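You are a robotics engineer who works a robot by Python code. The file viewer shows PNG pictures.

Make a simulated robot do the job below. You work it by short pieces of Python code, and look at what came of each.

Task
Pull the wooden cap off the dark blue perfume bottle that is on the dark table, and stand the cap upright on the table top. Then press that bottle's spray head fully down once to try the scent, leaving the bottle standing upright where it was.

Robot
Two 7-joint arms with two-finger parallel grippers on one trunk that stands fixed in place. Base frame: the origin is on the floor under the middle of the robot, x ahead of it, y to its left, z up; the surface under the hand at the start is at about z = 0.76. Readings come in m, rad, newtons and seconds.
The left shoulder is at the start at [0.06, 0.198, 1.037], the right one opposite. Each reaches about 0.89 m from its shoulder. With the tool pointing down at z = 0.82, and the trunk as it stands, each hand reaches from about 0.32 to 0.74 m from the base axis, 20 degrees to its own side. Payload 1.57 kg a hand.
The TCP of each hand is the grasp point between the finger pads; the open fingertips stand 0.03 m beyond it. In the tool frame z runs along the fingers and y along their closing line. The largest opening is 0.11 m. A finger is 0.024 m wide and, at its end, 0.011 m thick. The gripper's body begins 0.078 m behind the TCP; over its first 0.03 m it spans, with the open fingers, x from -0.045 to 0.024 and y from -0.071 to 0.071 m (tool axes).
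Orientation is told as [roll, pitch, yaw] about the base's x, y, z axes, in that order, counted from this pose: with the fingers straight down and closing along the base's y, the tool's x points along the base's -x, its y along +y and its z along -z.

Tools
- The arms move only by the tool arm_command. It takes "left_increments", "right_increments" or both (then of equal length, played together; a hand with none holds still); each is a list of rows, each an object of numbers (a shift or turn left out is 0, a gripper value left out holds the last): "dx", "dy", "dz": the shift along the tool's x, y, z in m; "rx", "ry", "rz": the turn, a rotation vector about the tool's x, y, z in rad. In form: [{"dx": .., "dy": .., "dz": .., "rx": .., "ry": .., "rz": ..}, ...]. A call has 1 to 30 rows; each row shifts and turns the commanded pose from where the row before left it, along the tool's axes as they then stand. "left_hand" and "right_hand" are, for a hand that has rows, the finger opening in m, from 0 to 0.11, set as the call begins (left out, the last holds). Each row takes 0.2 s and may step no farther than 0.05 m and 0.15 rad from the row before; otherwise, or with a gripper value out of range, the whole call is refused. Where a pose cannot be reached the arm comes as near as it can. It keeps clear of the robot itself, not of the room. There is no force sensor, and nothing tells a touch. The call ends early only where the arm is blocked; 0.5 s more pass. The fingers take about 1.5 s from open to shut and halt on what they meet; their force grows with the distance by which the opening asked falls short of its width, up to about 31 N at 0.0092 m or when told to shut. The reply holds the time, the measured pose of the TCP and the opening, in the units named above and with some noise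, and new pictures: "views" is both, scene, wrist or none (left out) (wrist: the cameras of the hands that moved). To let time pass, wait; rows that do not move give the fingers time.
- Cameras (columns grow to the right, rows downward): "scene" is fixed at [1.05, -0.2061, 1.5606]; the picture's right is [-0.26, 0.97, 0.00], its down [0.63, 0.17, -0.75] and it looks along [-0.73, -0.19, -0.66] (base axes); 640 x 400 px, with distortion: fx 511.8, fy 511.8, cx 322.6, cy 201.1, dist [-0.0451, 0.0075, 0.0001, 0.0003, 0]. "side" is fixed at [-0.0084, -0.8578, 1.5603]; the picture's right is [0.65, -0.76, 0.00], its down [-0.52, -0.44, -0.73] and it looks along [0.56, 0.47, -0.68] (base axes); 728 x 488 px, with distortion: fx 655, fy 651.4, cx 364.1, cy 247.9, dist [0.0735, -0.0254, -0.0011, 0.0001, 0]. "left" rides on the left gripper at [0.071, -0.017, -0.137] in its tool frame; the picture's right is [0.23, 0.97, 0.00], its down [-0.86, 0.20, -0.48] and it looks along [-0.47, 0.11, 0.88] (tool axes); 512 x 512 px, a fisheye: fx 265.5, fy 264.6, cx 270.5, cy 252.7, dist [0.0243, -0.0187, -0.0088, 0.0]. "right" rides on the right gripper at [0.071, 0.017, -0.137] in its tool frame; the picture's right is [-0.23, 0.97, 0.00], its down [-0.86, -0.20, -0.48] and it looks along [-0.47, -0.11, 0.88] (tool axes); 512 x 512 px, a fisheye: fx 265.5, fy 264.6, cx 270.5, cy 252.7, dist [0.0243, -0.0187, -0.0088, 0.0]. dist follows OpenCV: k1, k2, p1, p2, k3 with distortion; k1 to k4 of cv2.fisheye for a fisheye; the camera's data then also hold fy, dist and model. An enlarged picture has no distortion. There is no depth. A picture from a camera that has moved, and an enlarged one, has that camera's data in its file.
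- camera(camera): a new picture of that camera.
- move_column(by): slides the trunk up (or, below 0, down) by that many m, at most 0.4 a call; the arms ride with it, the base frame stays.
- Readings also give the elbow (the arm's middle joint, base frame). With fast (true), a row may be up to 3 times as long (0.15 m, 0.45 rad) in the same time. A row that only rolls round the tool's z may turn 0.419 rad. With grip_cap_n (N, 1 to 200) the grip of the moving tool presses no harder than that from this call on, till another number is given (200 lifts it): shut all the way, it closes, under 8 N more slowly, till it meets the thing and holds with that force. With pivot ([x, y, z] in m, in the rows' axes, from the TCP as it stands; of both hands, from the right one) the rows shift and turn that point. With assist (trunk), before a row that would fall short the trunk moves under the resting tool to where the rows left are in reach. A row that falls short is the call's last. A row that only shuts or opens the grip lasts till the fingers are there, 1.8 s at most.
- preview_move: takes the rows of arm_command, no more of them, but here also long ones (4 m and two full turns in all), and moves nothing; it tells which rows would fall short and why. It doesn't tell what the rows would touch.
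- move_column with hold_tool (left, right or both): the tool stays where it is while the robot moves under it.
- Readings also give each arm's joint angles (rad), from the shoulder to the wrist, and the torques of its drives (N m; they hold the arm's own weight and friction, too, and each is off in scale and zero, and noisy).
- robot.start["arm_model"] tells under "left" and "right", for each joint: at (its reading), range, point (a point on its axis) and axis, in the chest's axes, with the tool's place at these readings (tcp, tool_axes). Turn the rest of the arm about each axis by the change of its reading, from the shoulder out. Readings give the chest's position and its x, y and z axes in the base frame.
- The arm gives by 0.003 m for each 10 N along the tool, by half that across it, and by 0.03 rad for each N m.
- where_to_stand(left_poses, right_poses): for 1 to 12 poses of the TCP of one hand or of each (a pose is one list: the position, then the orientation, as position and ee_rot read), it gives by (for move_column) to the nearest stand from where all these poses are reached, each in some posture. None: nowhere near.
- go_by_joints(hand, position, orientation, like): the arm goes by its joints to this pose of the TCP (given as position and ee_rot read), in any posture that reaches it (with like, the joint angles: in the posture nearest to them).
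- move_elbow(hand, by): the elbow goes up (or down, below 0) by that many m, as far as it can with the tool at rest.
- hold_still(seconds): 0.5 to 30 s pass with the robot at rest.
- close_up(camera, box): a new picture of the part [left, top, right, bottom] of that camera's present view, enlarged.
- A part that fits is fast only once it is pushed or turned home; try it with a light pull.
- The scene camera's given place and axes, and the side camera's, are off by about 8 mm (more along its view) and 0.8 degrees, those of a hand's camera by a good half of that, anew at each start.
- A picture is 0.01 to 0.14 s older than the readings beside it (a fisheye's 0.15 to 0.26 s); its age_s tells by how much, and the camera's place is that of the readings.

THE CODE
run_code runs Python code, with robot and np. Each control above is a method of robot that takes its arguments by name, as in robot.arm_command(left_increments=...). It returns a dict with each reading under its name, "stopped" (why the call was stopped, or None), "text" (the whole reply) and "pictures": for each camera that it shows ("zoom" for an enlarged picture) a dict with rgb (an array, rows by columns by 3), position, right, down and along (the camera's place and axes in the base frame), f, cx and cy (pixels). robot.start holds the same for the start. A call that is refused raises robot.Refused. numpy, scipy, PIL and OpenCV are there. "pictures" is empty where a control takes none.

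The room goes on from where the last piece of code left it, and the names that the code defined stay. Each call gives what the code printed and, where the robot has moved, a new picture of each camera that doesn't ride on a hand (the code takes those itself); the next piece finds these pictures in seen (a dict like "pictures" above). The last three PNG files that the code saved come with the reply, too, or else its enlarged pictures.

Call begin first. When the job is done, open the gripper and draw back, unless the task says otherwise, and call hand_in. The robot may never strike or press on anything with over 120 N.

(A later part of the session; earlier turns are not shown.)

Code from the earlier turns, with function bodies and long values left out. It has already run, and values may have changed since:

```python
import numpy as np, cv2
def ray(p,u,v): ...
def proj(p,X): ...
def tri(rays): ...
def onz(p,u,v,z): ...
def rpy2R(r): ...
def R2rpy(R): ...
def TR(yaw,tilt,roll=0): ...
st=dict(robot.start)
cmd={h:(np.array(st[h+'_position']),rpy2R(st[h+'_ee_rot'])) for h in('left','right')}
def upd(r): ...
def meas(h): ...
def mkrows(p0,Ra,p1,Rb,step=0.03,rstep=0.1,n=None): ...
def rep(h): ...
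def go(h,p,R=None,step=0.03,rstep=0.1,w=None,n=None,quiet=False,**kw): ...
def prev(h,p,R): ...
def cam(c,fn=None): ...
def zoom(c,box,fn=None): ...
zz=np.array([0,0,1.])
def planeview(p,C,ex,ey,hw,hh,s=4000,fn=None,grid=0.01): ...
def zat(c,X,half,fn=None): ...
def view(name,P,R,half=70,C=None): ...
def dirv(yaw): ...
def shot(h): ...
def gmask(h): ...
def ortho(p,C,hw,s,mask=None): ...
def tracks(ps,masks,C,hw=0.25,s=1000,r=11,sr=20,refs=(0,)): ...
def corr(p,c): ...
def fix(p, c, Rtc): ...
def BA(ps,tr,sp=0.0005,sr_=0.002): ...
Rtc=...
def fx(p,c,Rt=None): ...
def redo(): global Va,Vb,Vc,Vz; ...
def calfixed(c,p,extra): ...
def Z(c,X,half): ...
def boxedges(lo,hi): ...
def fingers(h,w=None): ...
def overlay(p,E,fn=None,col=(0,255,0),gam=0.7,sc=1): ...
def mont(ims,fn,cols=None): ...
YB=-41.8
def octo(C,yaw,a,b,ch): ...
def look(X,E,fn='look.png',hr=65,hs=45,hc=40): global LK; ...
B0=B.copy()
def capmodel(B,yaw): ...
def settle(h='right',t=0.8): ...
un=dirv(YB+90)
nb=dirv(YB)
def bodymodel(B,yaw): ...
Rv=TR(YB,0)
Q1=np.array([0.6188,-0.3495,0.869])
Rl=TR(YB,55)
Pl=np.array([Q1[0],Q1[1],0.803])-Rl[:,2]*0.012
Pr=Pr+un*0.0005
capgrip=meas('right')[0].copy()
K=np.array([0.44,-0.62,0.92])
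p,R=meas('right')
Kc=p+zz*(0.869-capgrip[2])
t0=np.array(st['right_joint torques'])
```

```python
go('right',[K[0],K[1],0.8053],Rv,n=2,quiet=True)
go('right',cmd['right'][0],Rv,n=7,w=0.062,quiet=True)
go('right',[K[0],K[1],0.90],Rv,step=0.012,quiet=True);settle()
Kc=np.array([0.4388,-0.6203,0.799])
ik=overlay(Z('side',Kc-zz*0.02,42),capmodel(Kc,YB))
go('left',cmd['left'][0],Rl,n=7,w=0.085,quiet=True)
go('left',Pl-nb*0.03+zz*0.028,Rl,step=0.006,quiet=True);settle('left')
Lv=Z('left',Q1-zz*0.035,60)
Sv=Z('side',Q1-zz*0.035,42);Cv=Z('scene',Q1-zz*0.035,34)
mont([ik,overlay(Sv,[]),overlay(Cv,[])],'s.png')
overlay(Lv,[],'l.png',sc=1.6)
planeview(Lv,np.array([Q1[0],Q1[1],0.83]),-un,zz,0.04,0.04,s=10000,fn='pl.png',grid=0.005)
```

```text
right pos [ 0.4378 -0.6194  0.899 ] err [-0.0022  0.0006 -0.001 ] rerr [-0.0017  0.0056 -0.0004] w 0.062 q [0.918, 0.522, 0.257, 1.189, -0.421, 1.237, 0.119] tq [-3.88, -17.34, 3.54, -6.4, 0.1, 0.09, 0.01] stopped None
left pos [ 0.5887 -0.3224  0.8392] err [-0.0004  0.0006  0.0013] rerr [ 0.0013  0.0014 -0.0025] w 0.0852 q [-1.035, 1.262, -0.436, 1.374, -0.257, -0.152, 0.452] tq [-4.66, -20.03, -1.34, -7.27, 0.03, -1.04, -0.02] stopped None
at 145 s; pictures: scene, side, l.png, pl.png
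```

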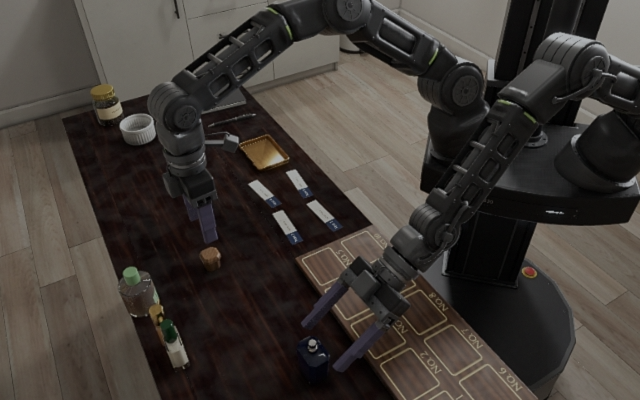

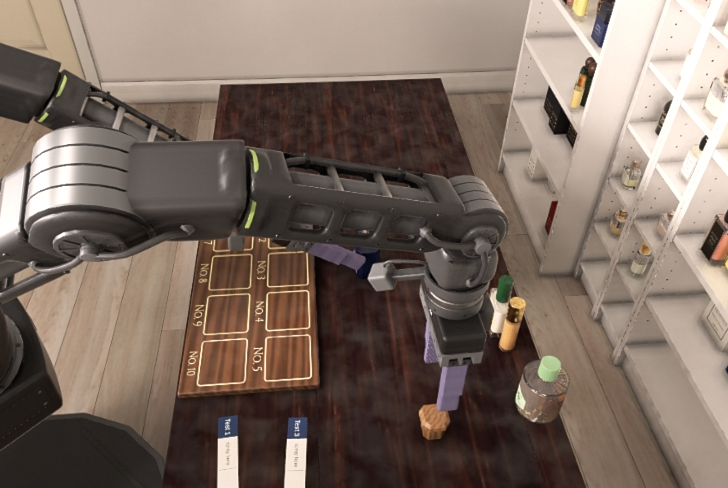

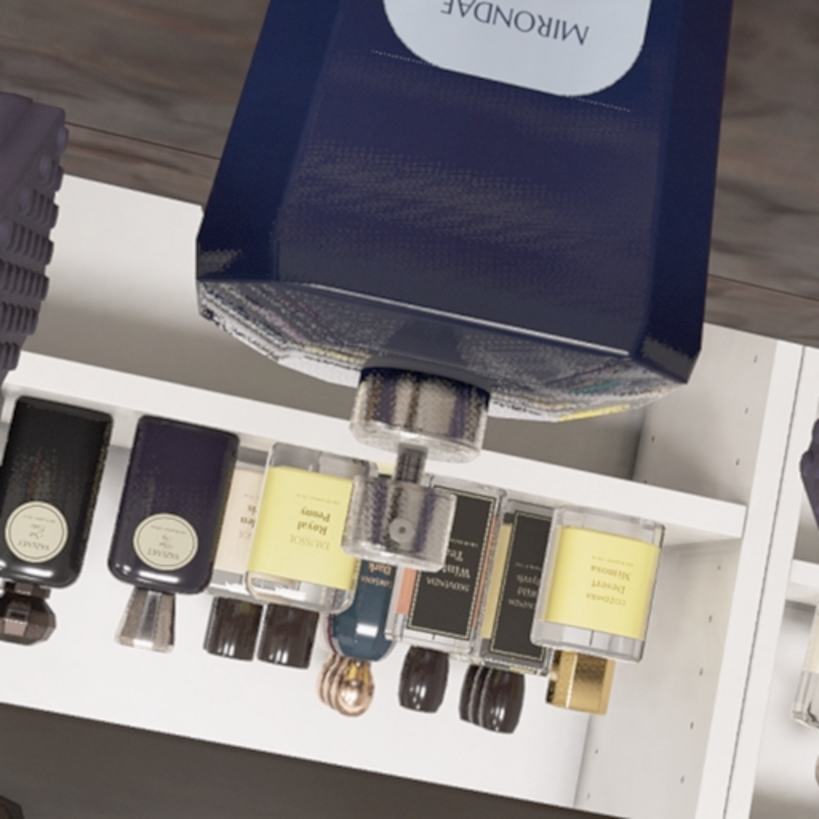

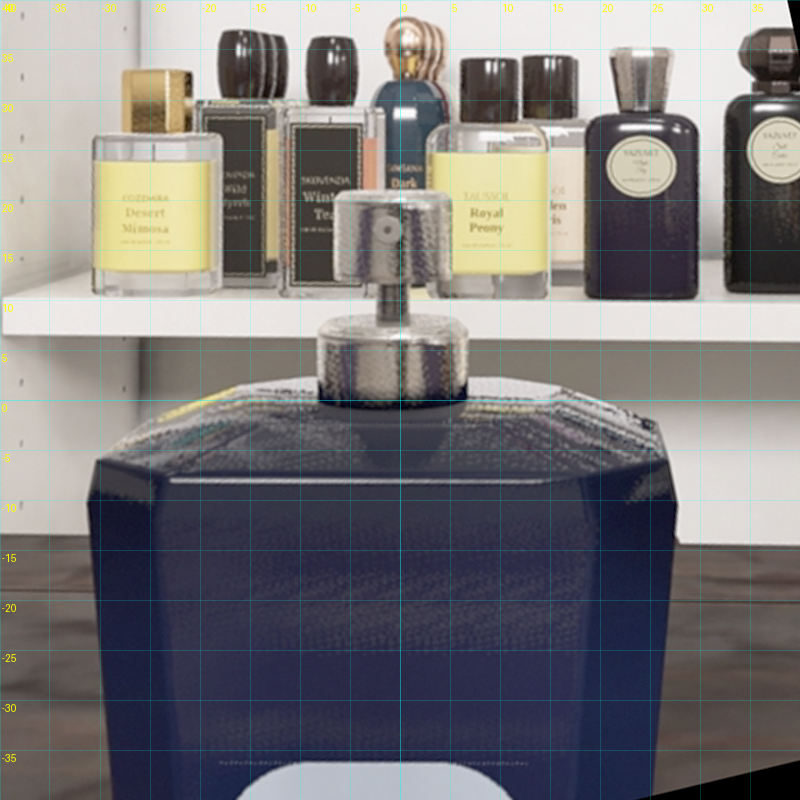

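```python
go('left',Pl-nb*0.10+zz*0.06,Rl,step=0.02,quiet=True)
go('left',[0.48,-0.05,0.98],TR(-25,35),step=0.03,quiet=True)
go('left',[0.46,0.10,1.05],TR(0,5),step=0.03)
Rc_=TR(YB,25)
Ncol=np.array([Q1[0],Q1[1],0.8305])   # foot of the collar
def tip2tcp(X,R,x=0.012,z=0.03): return X-R@np.array([x,0,z])
S0=np.array([B0[0],B0[1],0.8305])
for t in (20,25,30):
    R=TR(YB,t);print(t,robot.where_to_stand(right_poses=[list(tip2tcp(S0+zz*h+nb*0.003,R))+list(R2rpy(R)) for h in (0,0.06)])['text'])
go('right',[0.50,-0.52,0.93],TR(YB,12),step=0.03,quiet=True)
go('right',tip2tcp(Ncol+zz*0.04-nb*0.005,Rc_),Rc_,step=0.02,w=0.03,quiet=True);settle()
def circ(C,r,n=20):
    P=[C+r*np.array([np.cos(a),np.sin(a),0]) for a in np.linspace(0,2*np.pi,n+1)]
    return list(zip(P[:-1],P[1:]))
def pump(N): return circ(N,.0075)+circ(N+zz*.0075,.0075)+circ(N+zz*.0115,.0058)+circ(N+zz*.0205,.0058)
look(Ncol+zz*0.015,pump(Ncol)+fingers('right'),hr=55,hs=42,hc=34)
Vf=LK[0]
```

```text
left pos [0.4584 0.1011 1.052 ] err [-0.0016  0.0011  0.002 ] rerr [-0.001   0.0003  0.0039] w 0.0852 q [-1.175, 0.251, -0.841, 1.759, -0.18, 1.251, 0.394] tq [-3.54, -4.86, 1.78, -7.7, -0.04, -0.04, -0.01] stopped None
20 by: None
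25 by: 0.1
30 by: 0.0
right pos [ 0.613  -0.3423  0.8994] err [-0.0007  0.0027 -0.0034] rerr [-0.0004 -0.0005  0.0025] w 0.0303 q [0.304, 0.499, 0.279, 1.656, -1.044, 0.855, 1.25] tq [-5.27, -14.79, 4.72, -6.18, -0.28, -0.11, 0.0] stopped None
at 155 s; pictures: scene, side, w_look.png, look.png
```

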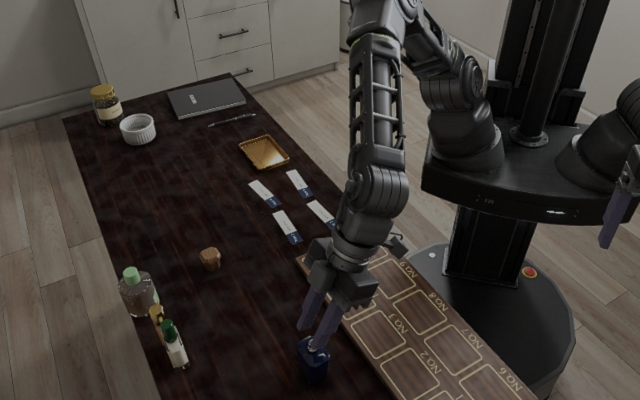

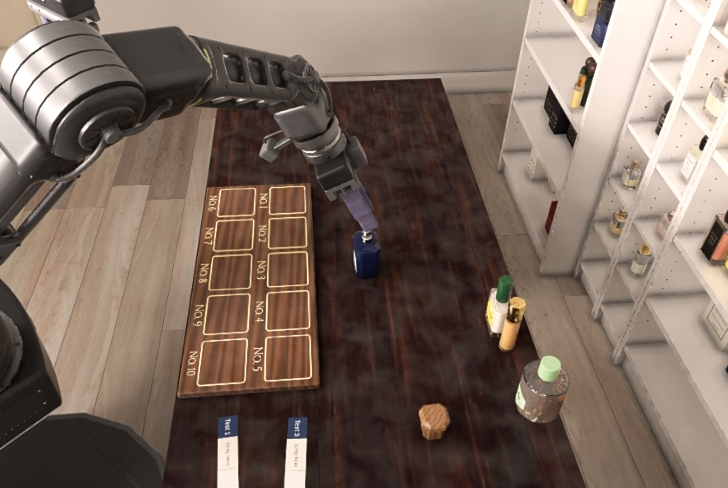

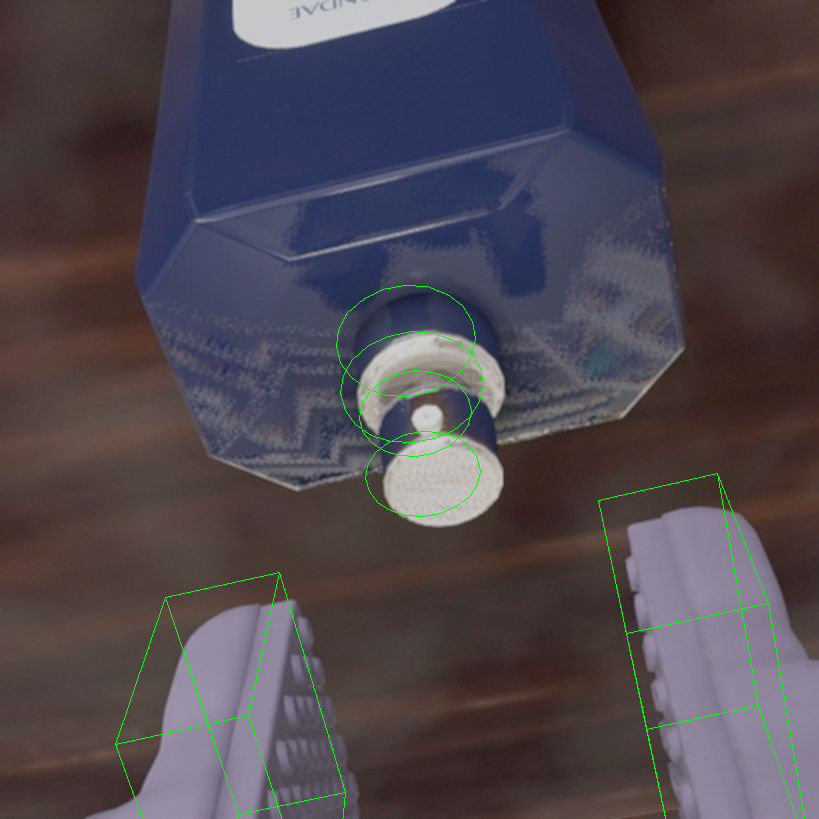

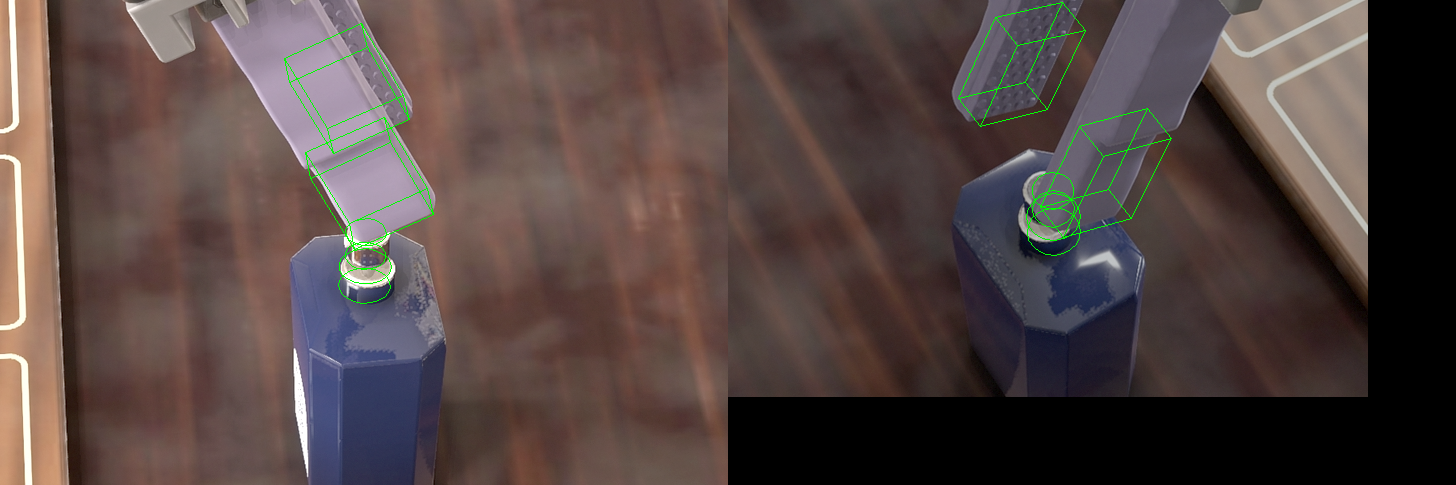

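```python
ptc={'right':np.array([0.0712,0.017,-0.1364]),'left':np.array([0.0712,-0.017,-0.1364])}
def ZT(h,X,half):
    # enlarged hand picture, with its pose tied rigidly to the tool's present reading
    full=cam(h);tp,tR=meas(h)
    Rf=np.stack([full['right'],full['down'],full['along']],1)
    U,_,Vt=np.linalg.svd(Rtc[h]);D=tR@(U@Vt)@Rf.T
    def tie(p):
        q=dict(p);q['position']=tp+tR@ptc[h]
        for a in('right','down','along'):q[a]=D@p[a]
        return fx(q,h)
    c=proj(tie(full),X)[0];c=np.clip(c,half,512-half)
    return tie(zoom(h,[c[0]-half,c[1]-half,c[0]+half,c[1]+half]))
def look(X,E,fn='look.png',hr=65,hs=45,hc=40):
    global LK
    LK=[ZT('right',X,hr),Z('side',X,hs),Z('scene',X,hc)]
    overlay(LK[0],E,sc=1.6).save('w_'+fn)
    mont([overlay(q,E) for q in LK[1:]],fn)
print(onz(Vf,443/1.6,480/1.6,0.851),onz(ZT('right',Ncol+zz*0.015,55),443/1.6,480/1.6,0.851))
Rc_=TR(YB,30)
Ncol=np.array([0.6200,-0.3490,0.8305])
bias=np.array([0.001,-0.0015,0.0025])
go('right',tip2tcp(Ncol+zz*0.03-nb*0.005,Rc_)+bias,Rc_,step=0.005,quiet=True)
go('right',tip2tcp(Ncol+zz*0.007-nb*0.005,Rc_)+bias,Rc_,step=0.004,quiet=True);settle()
look(Ncol+zz*0.01,pump(Ncol)+fingers('right'),hr=50,hs=42,hc=34)
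```

```text
[ 0.621  -0.3491  0.851 ] [ 0.6213 -0.3496  0.851 ]
right pos [ 0.6117 -0.3413  0.8691] err [-0.0021  0.0028 -0.0029] rerr [-0.0035  0.0052  0.0011] w 0.0303 q [0.251, 0.522, 0.197, 1.756, -1.241, 0.754, 1.468] tq [-5.31, -14.29, 4.55, -5.87, -0.32, 0.01, 0.0] stopped None
at 158 s; pictures: scene, side, w_look.png, look.png
```

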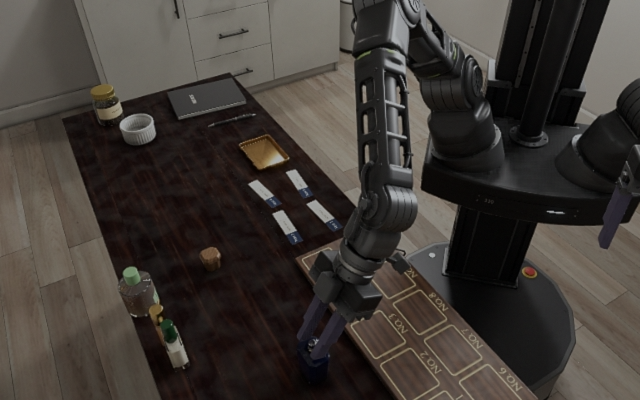

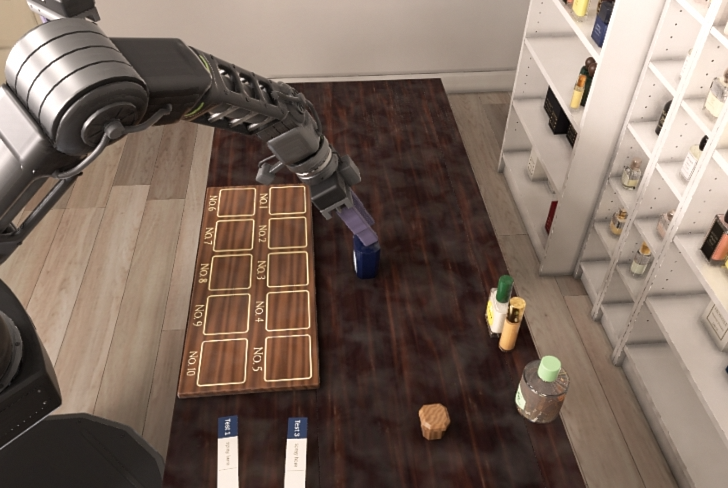

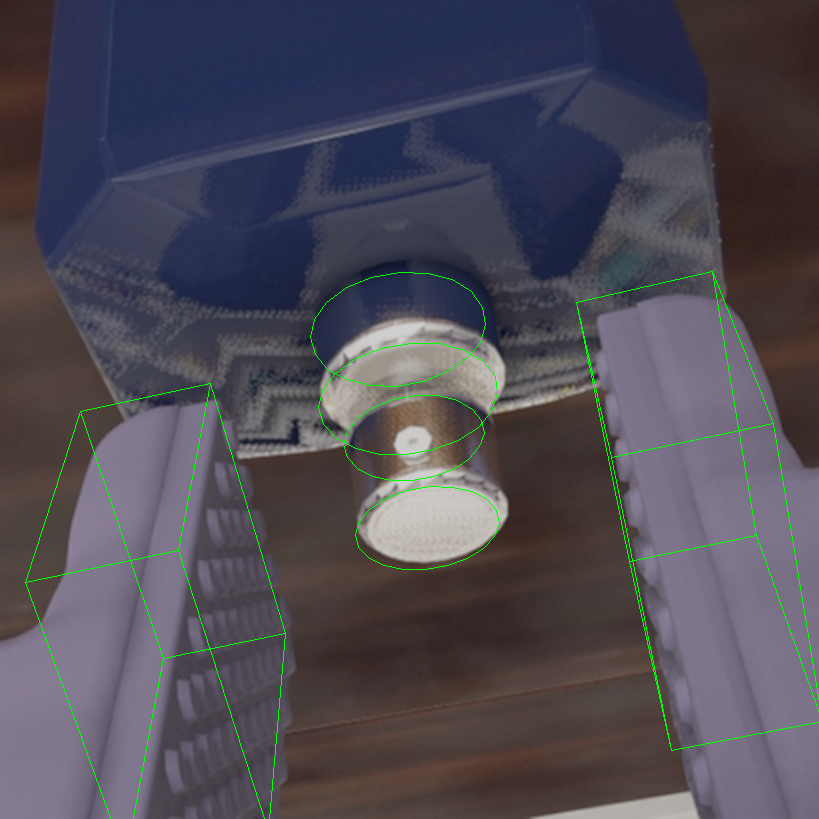

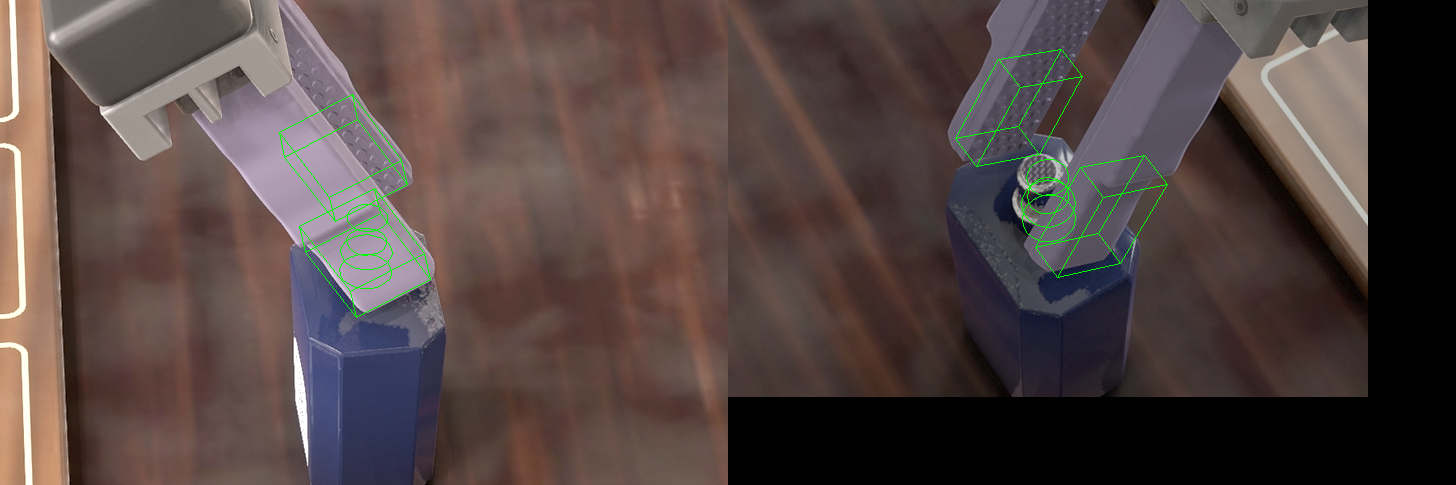

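```python
P0=cmd['right'][0].copy()
go('right',P0,Rc_,n=5,w=0.021,quiet=True);settle()
def probe(P0,R,dzs,th=1.6,n=2):
    t0=np.array(st['right_joint torques'])
    for dz in dzs:
        go('right',P0-zz*dz,R,n=n,quiet=True)
        t=np.array(st['right_joint torques']);print(round(dz,4),st['right_position'],t-t0)
        if t[1]-t0[1]>th and t[3]-t0[3]>th*0.35:return dz
dzc=probe(P0,Rc_,np.arange(0.002,0.0125,0.001))
look(Ncol+zz*0.01,pump(Ncol)+fingers('right'),hr=50,hs=42,hc=34)
```

```text
right pos [ 0.6122 -0.3416  0.869 ] err [-0.0016  0.0025 -0.003 ] rerr [-0.0028  0.006   0.0011] w 0.0212 q [0.251, 0.524, 0.197, 1.752, -1.239, 0.754, 1.464] tq [-5.26, -14.43, 4.54, -5.91, -0.34, -0.01, 0.0] stopped None
0.002 [0.6122, -0.344, 0.8673] [ 0.23  0.23 -0.04 -0.15  0.02 -0.06 -0.05]
0.003 [0.6127, -0.343, 0.8649] [-0.24  0.25 -0.03 -0.18  0.04  0.08 -0.02]
0.004 [0.6111, -0.3409, 0.8659] [-0.26  0.14 -0.28  0.19 -0.06 -0.02  0.04]
0.005 [0.6122, -0.3416, 0.8646] [-0.52 -0.57 -0.11  0.28 -0.08 -0.03  0.05]
0.006 [0.6122, -0.3415, 0.8647] [-0.03 -0.05  0.    0.08  0.03  0.03 -0.01]
0.007 [0.6129, -0.3424, 0.8622] [ 0.08 -0.56 -0.09  0.38 -0.06 -0.03  0.03]
0.008 [0.6126, -0.342, 0.8636] [-0.42  0.14 -0.38  0.78  0.1  -0.04  0.04]
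0.009 [0.6128, -0.3417, 0.8636] [-0.43  1.69  0.06  0.45  0.26 -0.13  0.  ]
0.01 [0.6126, -0.3417, 0.8636] [-0.2   2.36 -0.23  2.    0.45 -0.2   0.03]
at 166 s; pictures: scene, side, w_look.png, look.png
```

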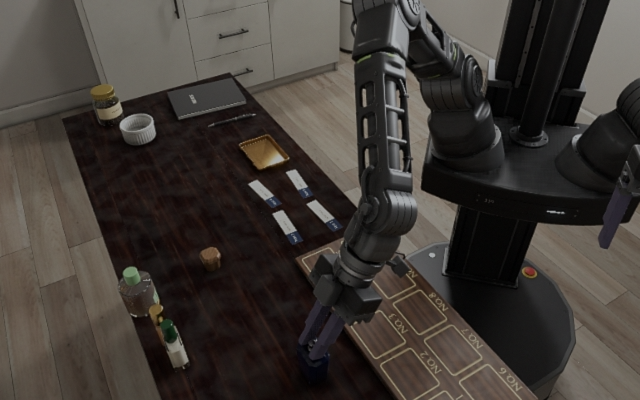

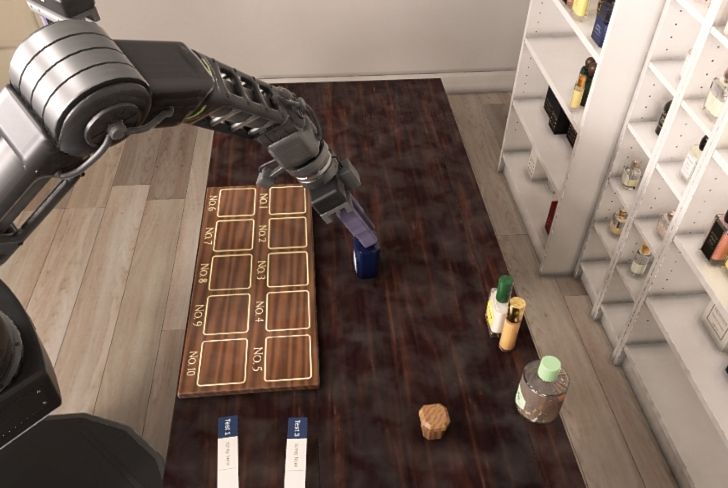

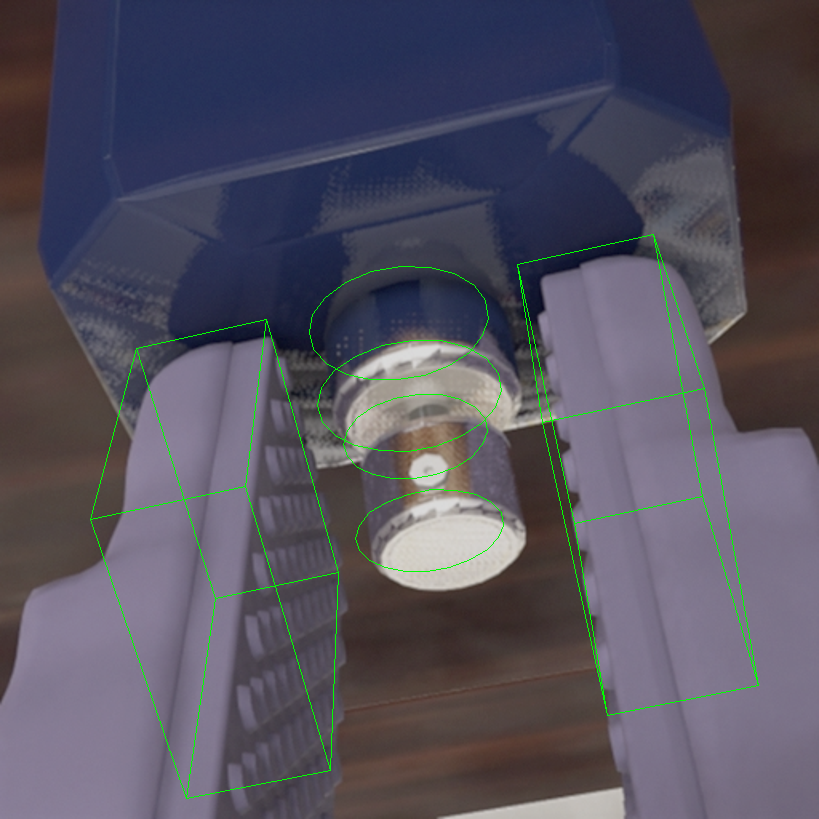

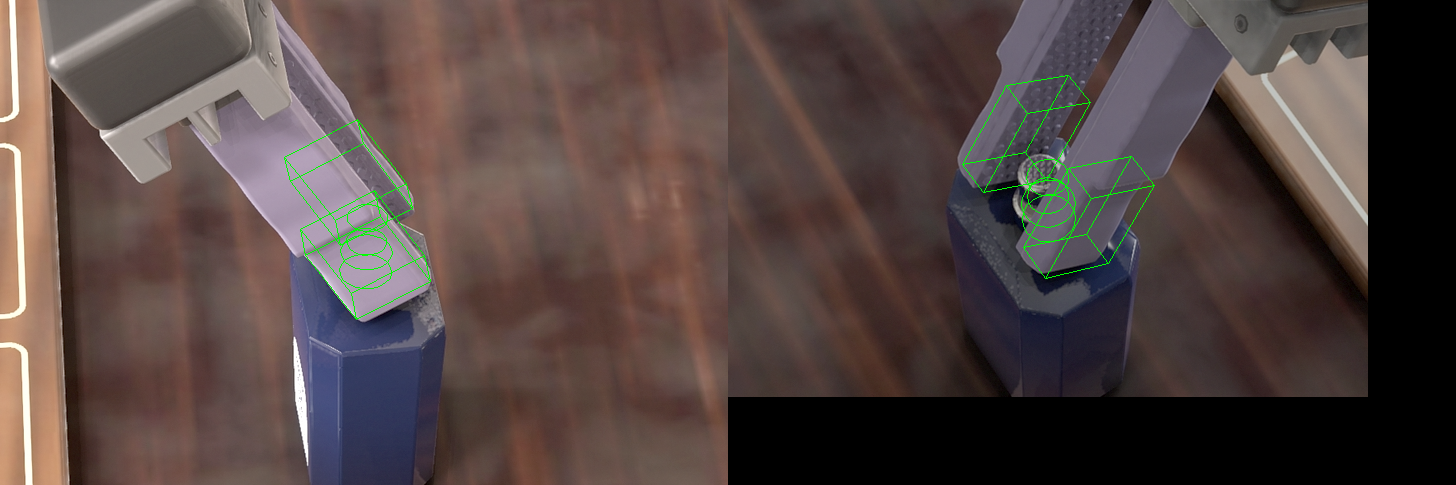

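```python
Pc=P0-zz*0.007
go('right',Pc,Rc_,n=2,quiet=True);settle()
go('right',Pc,Rc_,n=8,w=0.0,grip_cap_n=7,quiet=True);settle()
go('right',Pc,Rc_,n=5,w=0.0,grip_cap_n=26,quiet=True);settle()
colgrip=meas('right')[0].copy()
box=[195,100,355,260]
h0=zoom('right',box);s0=Z('side',Ncol-zz*0.015,45)
go('right',Pc+zz*0.006,Rc_,n=6,quiet=True);settle(t=2)
h1=zoom('right',box);s1=Z('side',Ncol-zz*0.015,45)
mont([overlay(h0,[],sc=1.4),overlay(h1,[],sc=1.4)],'g.png');mont([overlay(s0,[]),overlay(s1,[])],'s.png')
```

```text
right pos [ 0.612  -0.3423  0.8627] err [-0.0018  0.0018 -0.0023] rerr [-0.0021  0.008  -0.0004] w 0.0212 q [0.248, 0.532, 0.188, 1.758, -1.253, 0.742, 1.482] tq [-5.3, -14.29, 4.38, -5.78, -0.34, 0.01, -0.01] stopped None
right pos [ 0.6116 -0.3426  0.8628] err [-0.0022  0.0015 -0.0022] rerr [ 0.0012  0.0091 -0.0004] w 0.0152 q [0.251, 0.532, 0.19, 1.756, -1.248, 0.742, 1.475] tq [-4.81, -14.59, 4.09, -5.85, -0.38, 0.19, 0.02] stopped None
right pos [ 0.6116 -0.3421  0.8627] err [-0.0022  0.002  -0.0023] rerr [-0.0029  0.002  -0.0005] w 0.0148 q [0.246, 0.531, 0.185, 1.765, -1.26, 0.738, 1.491] tq [-5.16, -14.44, 4.22, -5.64, -0.27, 0.21, 0.0] stopped None
right pos [ 0.6113 -0.3434  0.8688] err [-0.0025  0.0007 -0.0022] rerr [-0.0028  0.0033  0.001 ] w 0.0148 q [0.246, 0.518, 0.19, 1.761, -1.243, 0.749, 1.471] tq [-5.56, -15.49, 4.78, -6.52, -0.51, -0.02, 0.0] stopped None
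at 177 s; pictures: scene, side, g.png, s.png
```

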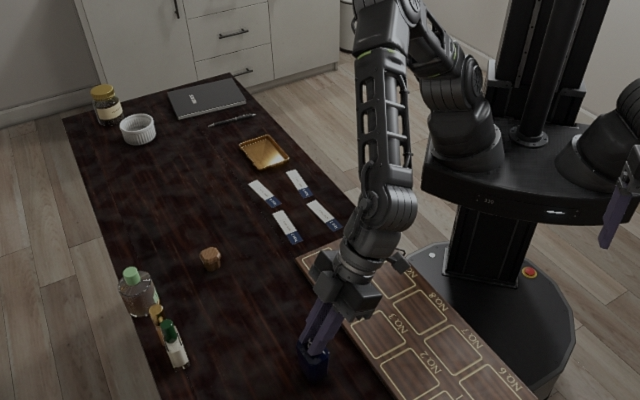

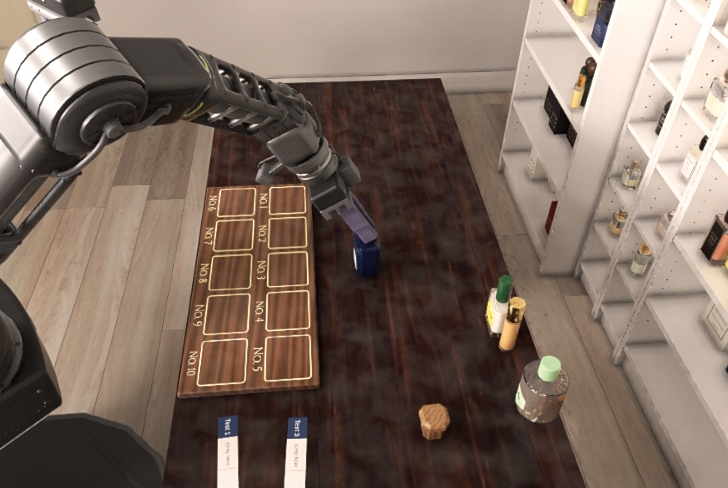

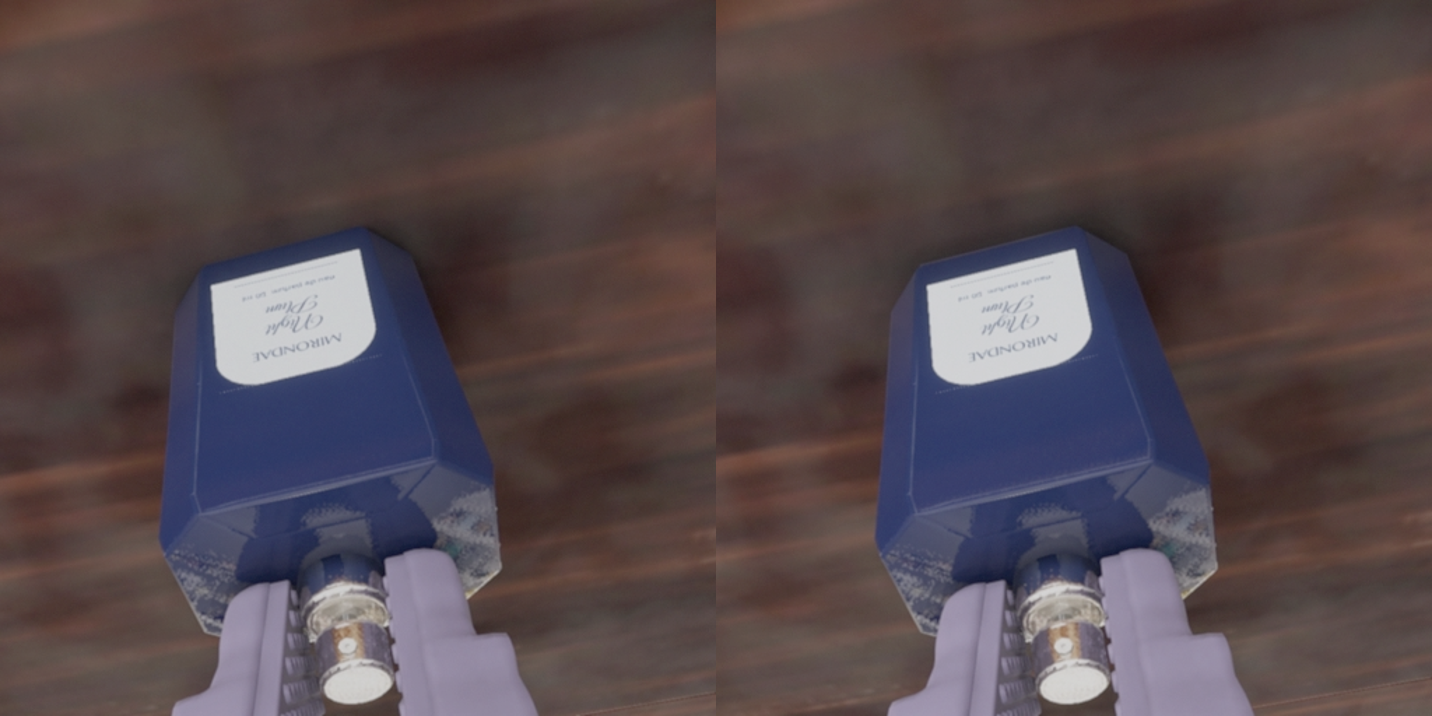

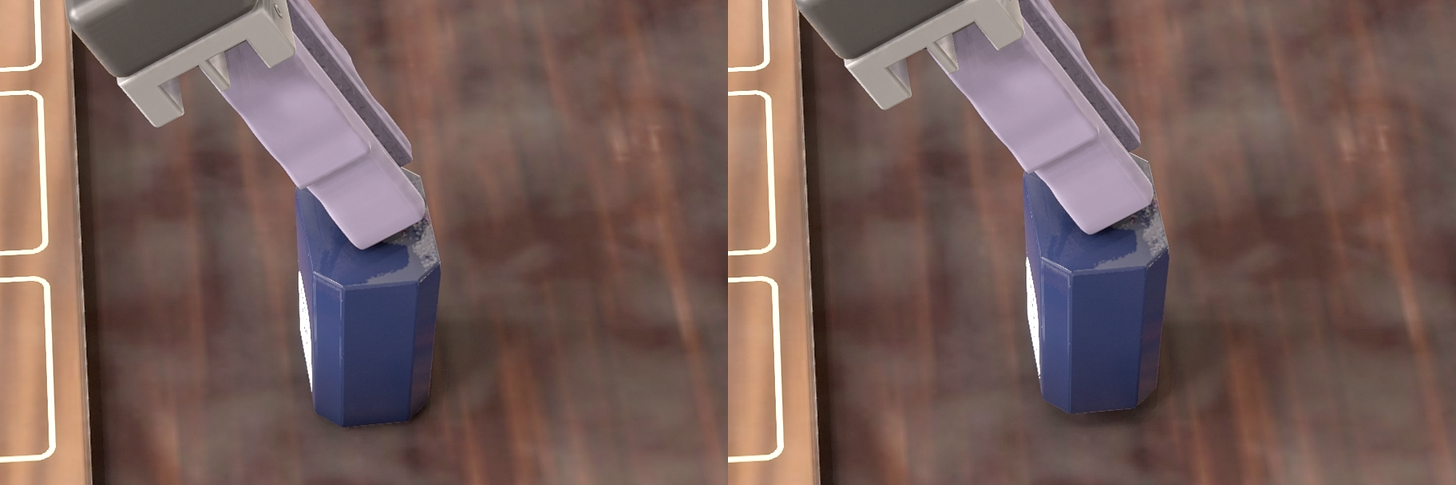

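```python
offc=np.array([-0.0086,0.0071,0]);
Ps=np.array([B0[0],B0[1],Pc[2]])+offc+np.array([0.0015,-0.0012,0])
go('right',Pc+zz*0.011,Rc_,n=3,quiet=True)
prev('right',Ps+zz*0.011,Rc_)
pa=Ps-nb*0.07+zz*0.011
go('right',(cmd['right'][0]+pa)/2,Rc_,step=0.007)
go('right',pa,Rc_,step=0.007,quiet=True);settle()
go('right',Ps-nb*0.045+zz*0.007,Rc_,step=0.004,quiet=True);settle()
h2=zoom('right',box)
mont([overlay(h1,[],sc=1.4),overlay(h2,[],sc=1.4)],'g.png')
p=meas('right')[0];Bn=p-offc;Bn[2]=0.869+p[2]-colgrip[2]
print('bottle rel slot n,u,z',(Bn-B0)@nb,(Bn-B0)@un,Bn[2]-B0[2])
look(B0-zz*0.06-nb*0.02,bodymodel(B0,YB)+bodymodel(Bn,YB),hr=110,hs=60,hc=50)
```

```text
every row is in reach
right pos [ 0.5775 -0.4725  0.8754] err [-0.0019  0.003  -0.0006] rerr [-0.0015  0.0048 -0.0019] w 0.0148 q [0.483, 0.419, 0.147, 1.74, -1.096, 0.583, 1.117] tq [-5.25, -15.24, 4.27, -6.82, -0.39, -0.25, 0.02] stopped None
right pos [ 0.5447 -0.6036  0.8768] err [-0.0002  0.0033  0.0008] rerr [-0.0015  0.0048 -0.0019] w 0.0148 q [0.817, 0.452, 0.251, 1.548, -0.836, 0.532, 0.625] tq [-4.62, -17.67, 4.49, -7.28, -0.17, -0.65, 0.01] stopped None
right pos [ 0.5616 -0.6201  0.8724] err [-0.002   0.0035  0.0004] rerr [-0.0015  0.0048 -0.0019] w 0.0148 q [0.819, 0.532, 0.264, 1.422, -0.81, 0.574, 0.569] tq [-4.81, -18.65, 4.65, -7.37, -0.16, -0.67, 0.01] stopped None
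bottle rel slot n,u,z -0.046875182778274564 0.001416770801275117 0.009700000000000042
at 191 s; pictures: scene, side, g.png, w_look.png, look.png
```

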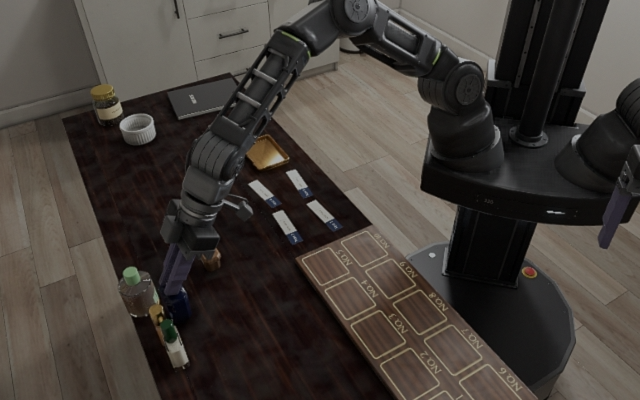

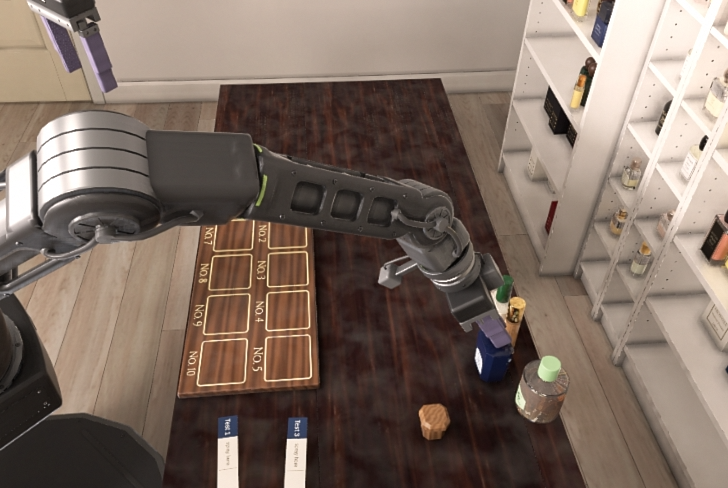

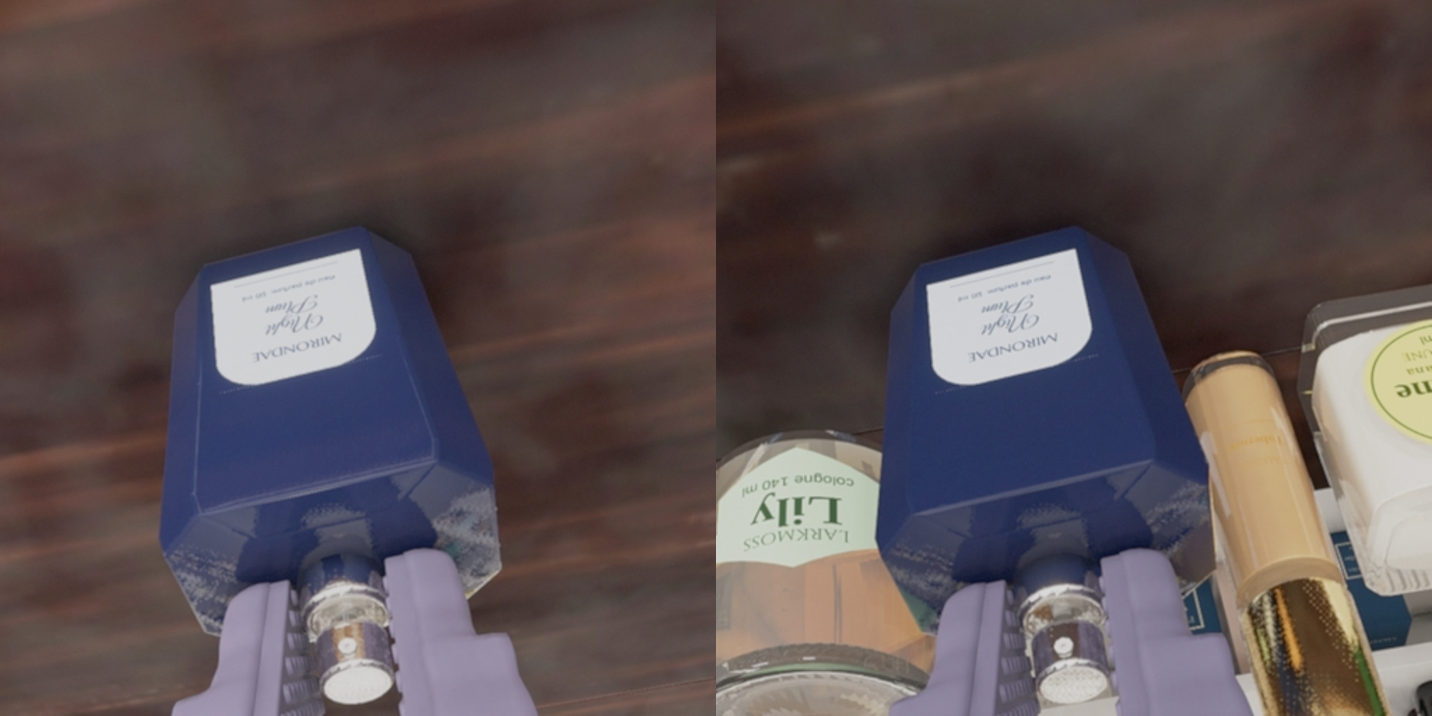

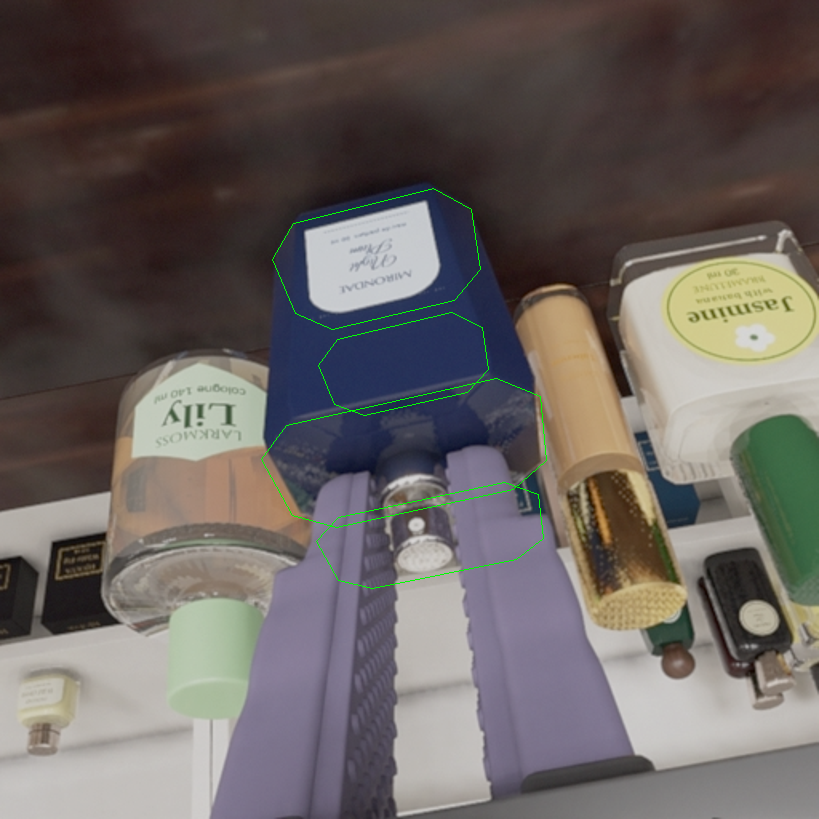

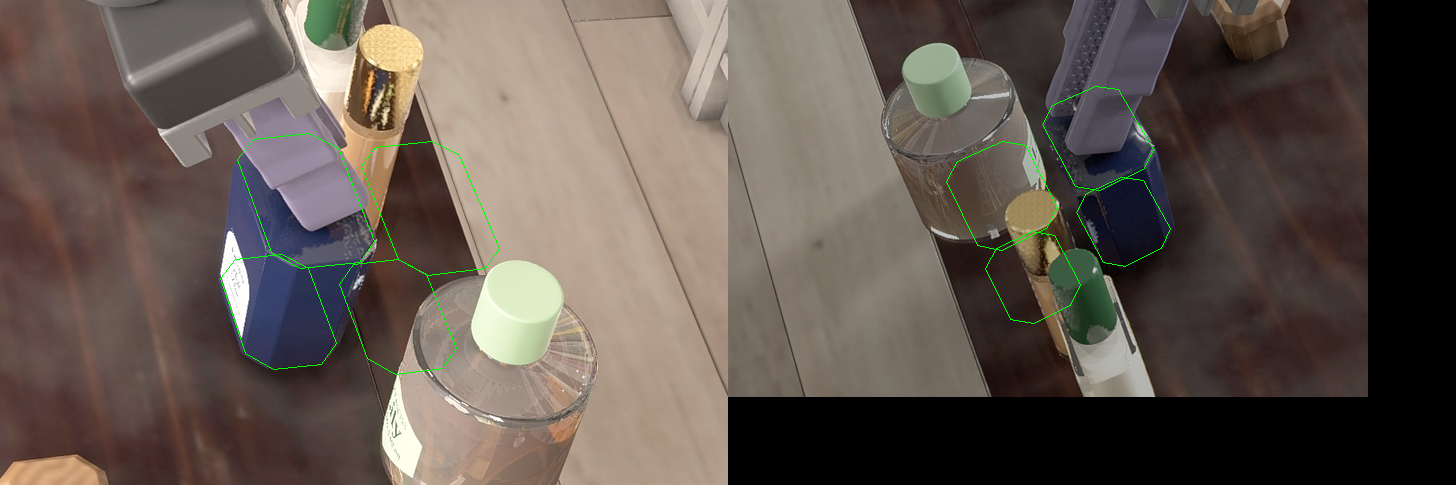

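```python
go('right',Ps-nb*0.02+zz*0.004,Rc_,step=0.003,quiet=True);settle()
p=meas('right')[0];Bn=p-offc;print((Bn-B0)@nb,(Bn-B0)@un)
go('right',Ps+nb*0.001+zz*0.003,Rc_,step=0.003,quiet=True);settle()
p=meas('right')[0];Bn=p-offc;Bn[2]=0.869+p[2]-colgrip[2]
print('bottle rel slot n,u,z',(Bn-B0)@nb,(Bn-B0)@un,Bn[2]-B0[2])
look(B0-zz*0.06,bodymodel(B0,YB),hr=110,hs=45,hc=40)
```

```text
right pos [ 0.5797 -0.6349  0.8691] err [-0.0025  0.0054  0.0001] rerr [-0.0015  0.0048 -0.0019] w 0.0148 q [0.817, 0.618, 0.279, 1.281, -0.785, 0.623, 0.51] tq [-5.02, -19.54, 4.63, -7.4, -0.15, -0.69, -0.01] stopped None
-0.023517386624322838 0.0024479637174838224
right pos [ 0.5972 -0.65    0.869 ] err [-0.0006  0.0043  0.001 ] rerr [-0.0015  0.0048 -0.0019] w 0.0148 q [0.812, 0.695, 0.295, 1.145, -0.764, 0.674, 0.452] tq [-5.36, -20.42, 4.73, -7.49, -0.14, -0.72, 0.01] stopped None
bottle rel slot n,u,z -0.00040691632910604375 0.0028555943516379925 0.006299999999999972
at 197 s; pictures: scene, side, w_look.png, look.png
```

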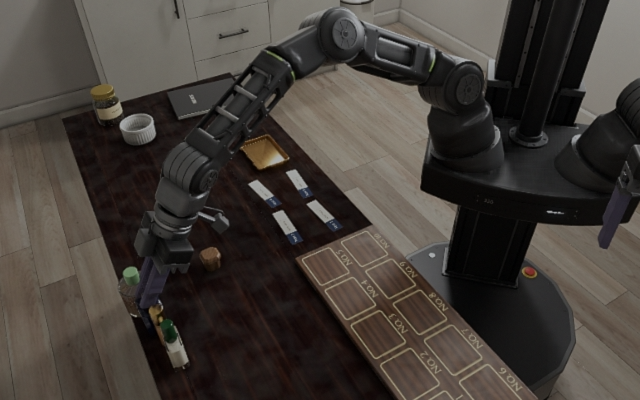

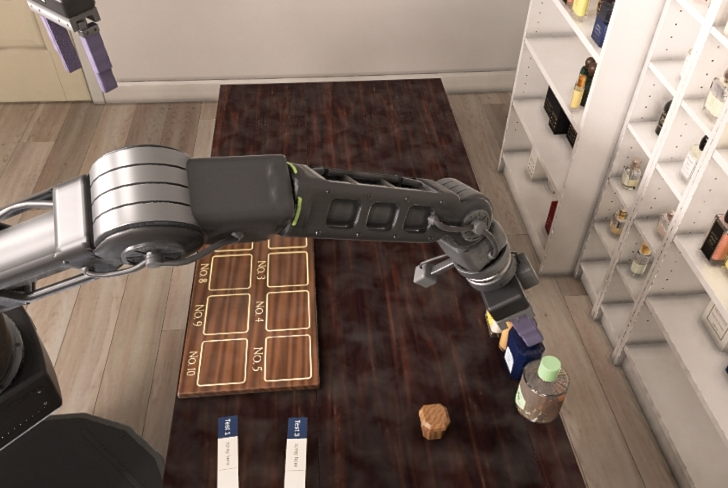

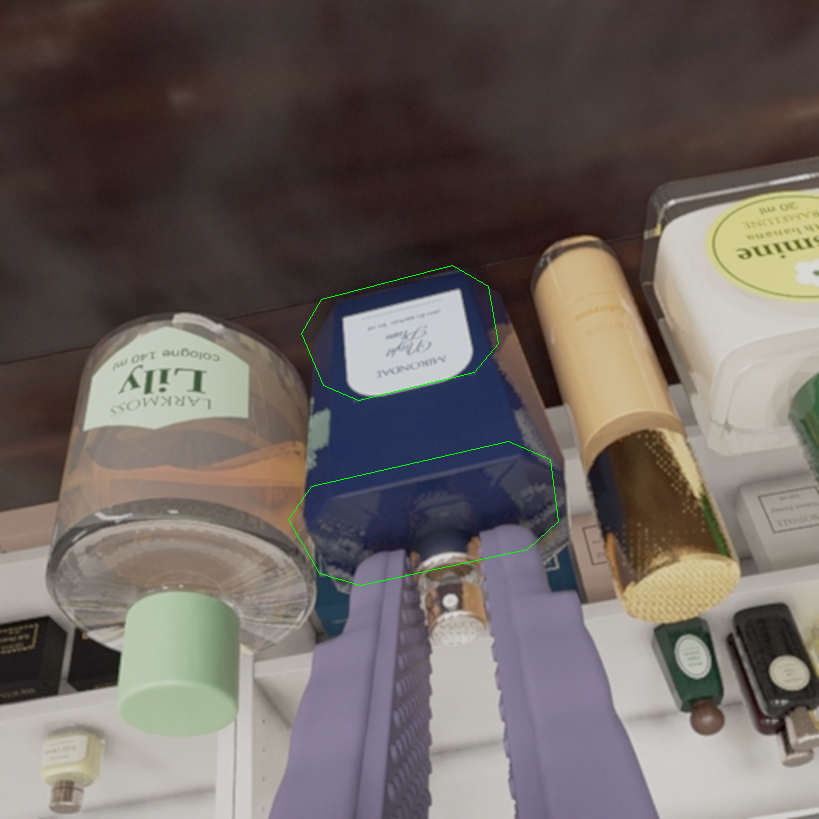

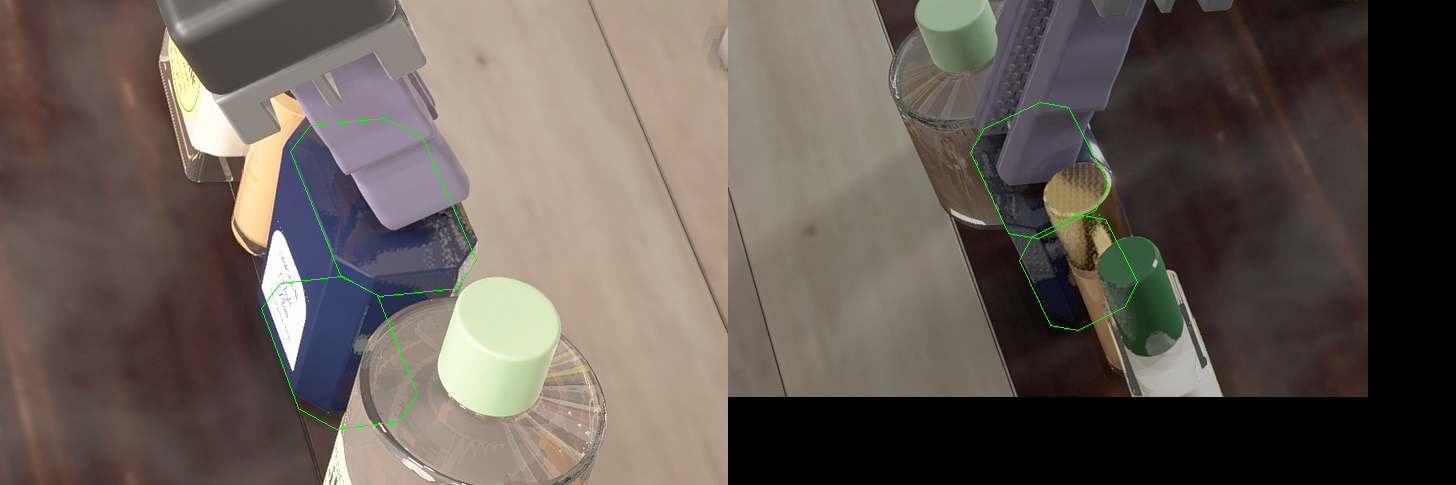

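```python
P0=cmd['right'][0]-un*0.001
go('right',P0-zz*0.001,Rc_,n=2,quiet=True);settle()
dzc=probe(P0,Rc_,np.arange(0.002,0.0125,0.001),th=2.4)
```

```text
right pos [ 0.5953 -0.6502  0.8661] err [-0.0019  0.0048 -0.0009] rerr [-0.0015  0.0048 -0.0019] w 0.0148 q [0.813, 0.696, 0.295, 1.145, -0.764, 0.672, 0.452] tq [-5.29, -20.39, 4.63, -7.53, -0.14, -0.71, 0.0] stopped None
0.002 [0.5955, -0.6509, 0.8668] [-0.04  0.16 -0.13  0.33 -0.05 -0.08  0.06]
0.003 [0.5951, -0.6494, 0.8647] [-0.18 -0.4  -0.08  0.09 -0.05  0.    0.03]
0.004 [0.5975, -0.6507, 0.8646] [-0.12 -0.07 -0.05  0.35 -0.03 -0.1   0.02]
0.005 [0.5965, -0.6506, 0.8635] [ 0.02  0.03  0.13  0.26  0.01 -0.02  0.  ]
0.006 [0.5949, -0.651, 0.863] [ 0.68  0.01  0.11  0.68  0.07  0.01 -0.02]
0.007 [0.5946, -0.6507, 0.863] [ 0.07  1.7  -0.22  1.15  0.21  0.42  0.  ]
0.008 [0.5946, -0.6507, 0.863] [ 1.01  3.57 -0.95  2.15  0.13  0.58  0.03]
at 202 s; pictures: scene, side
```

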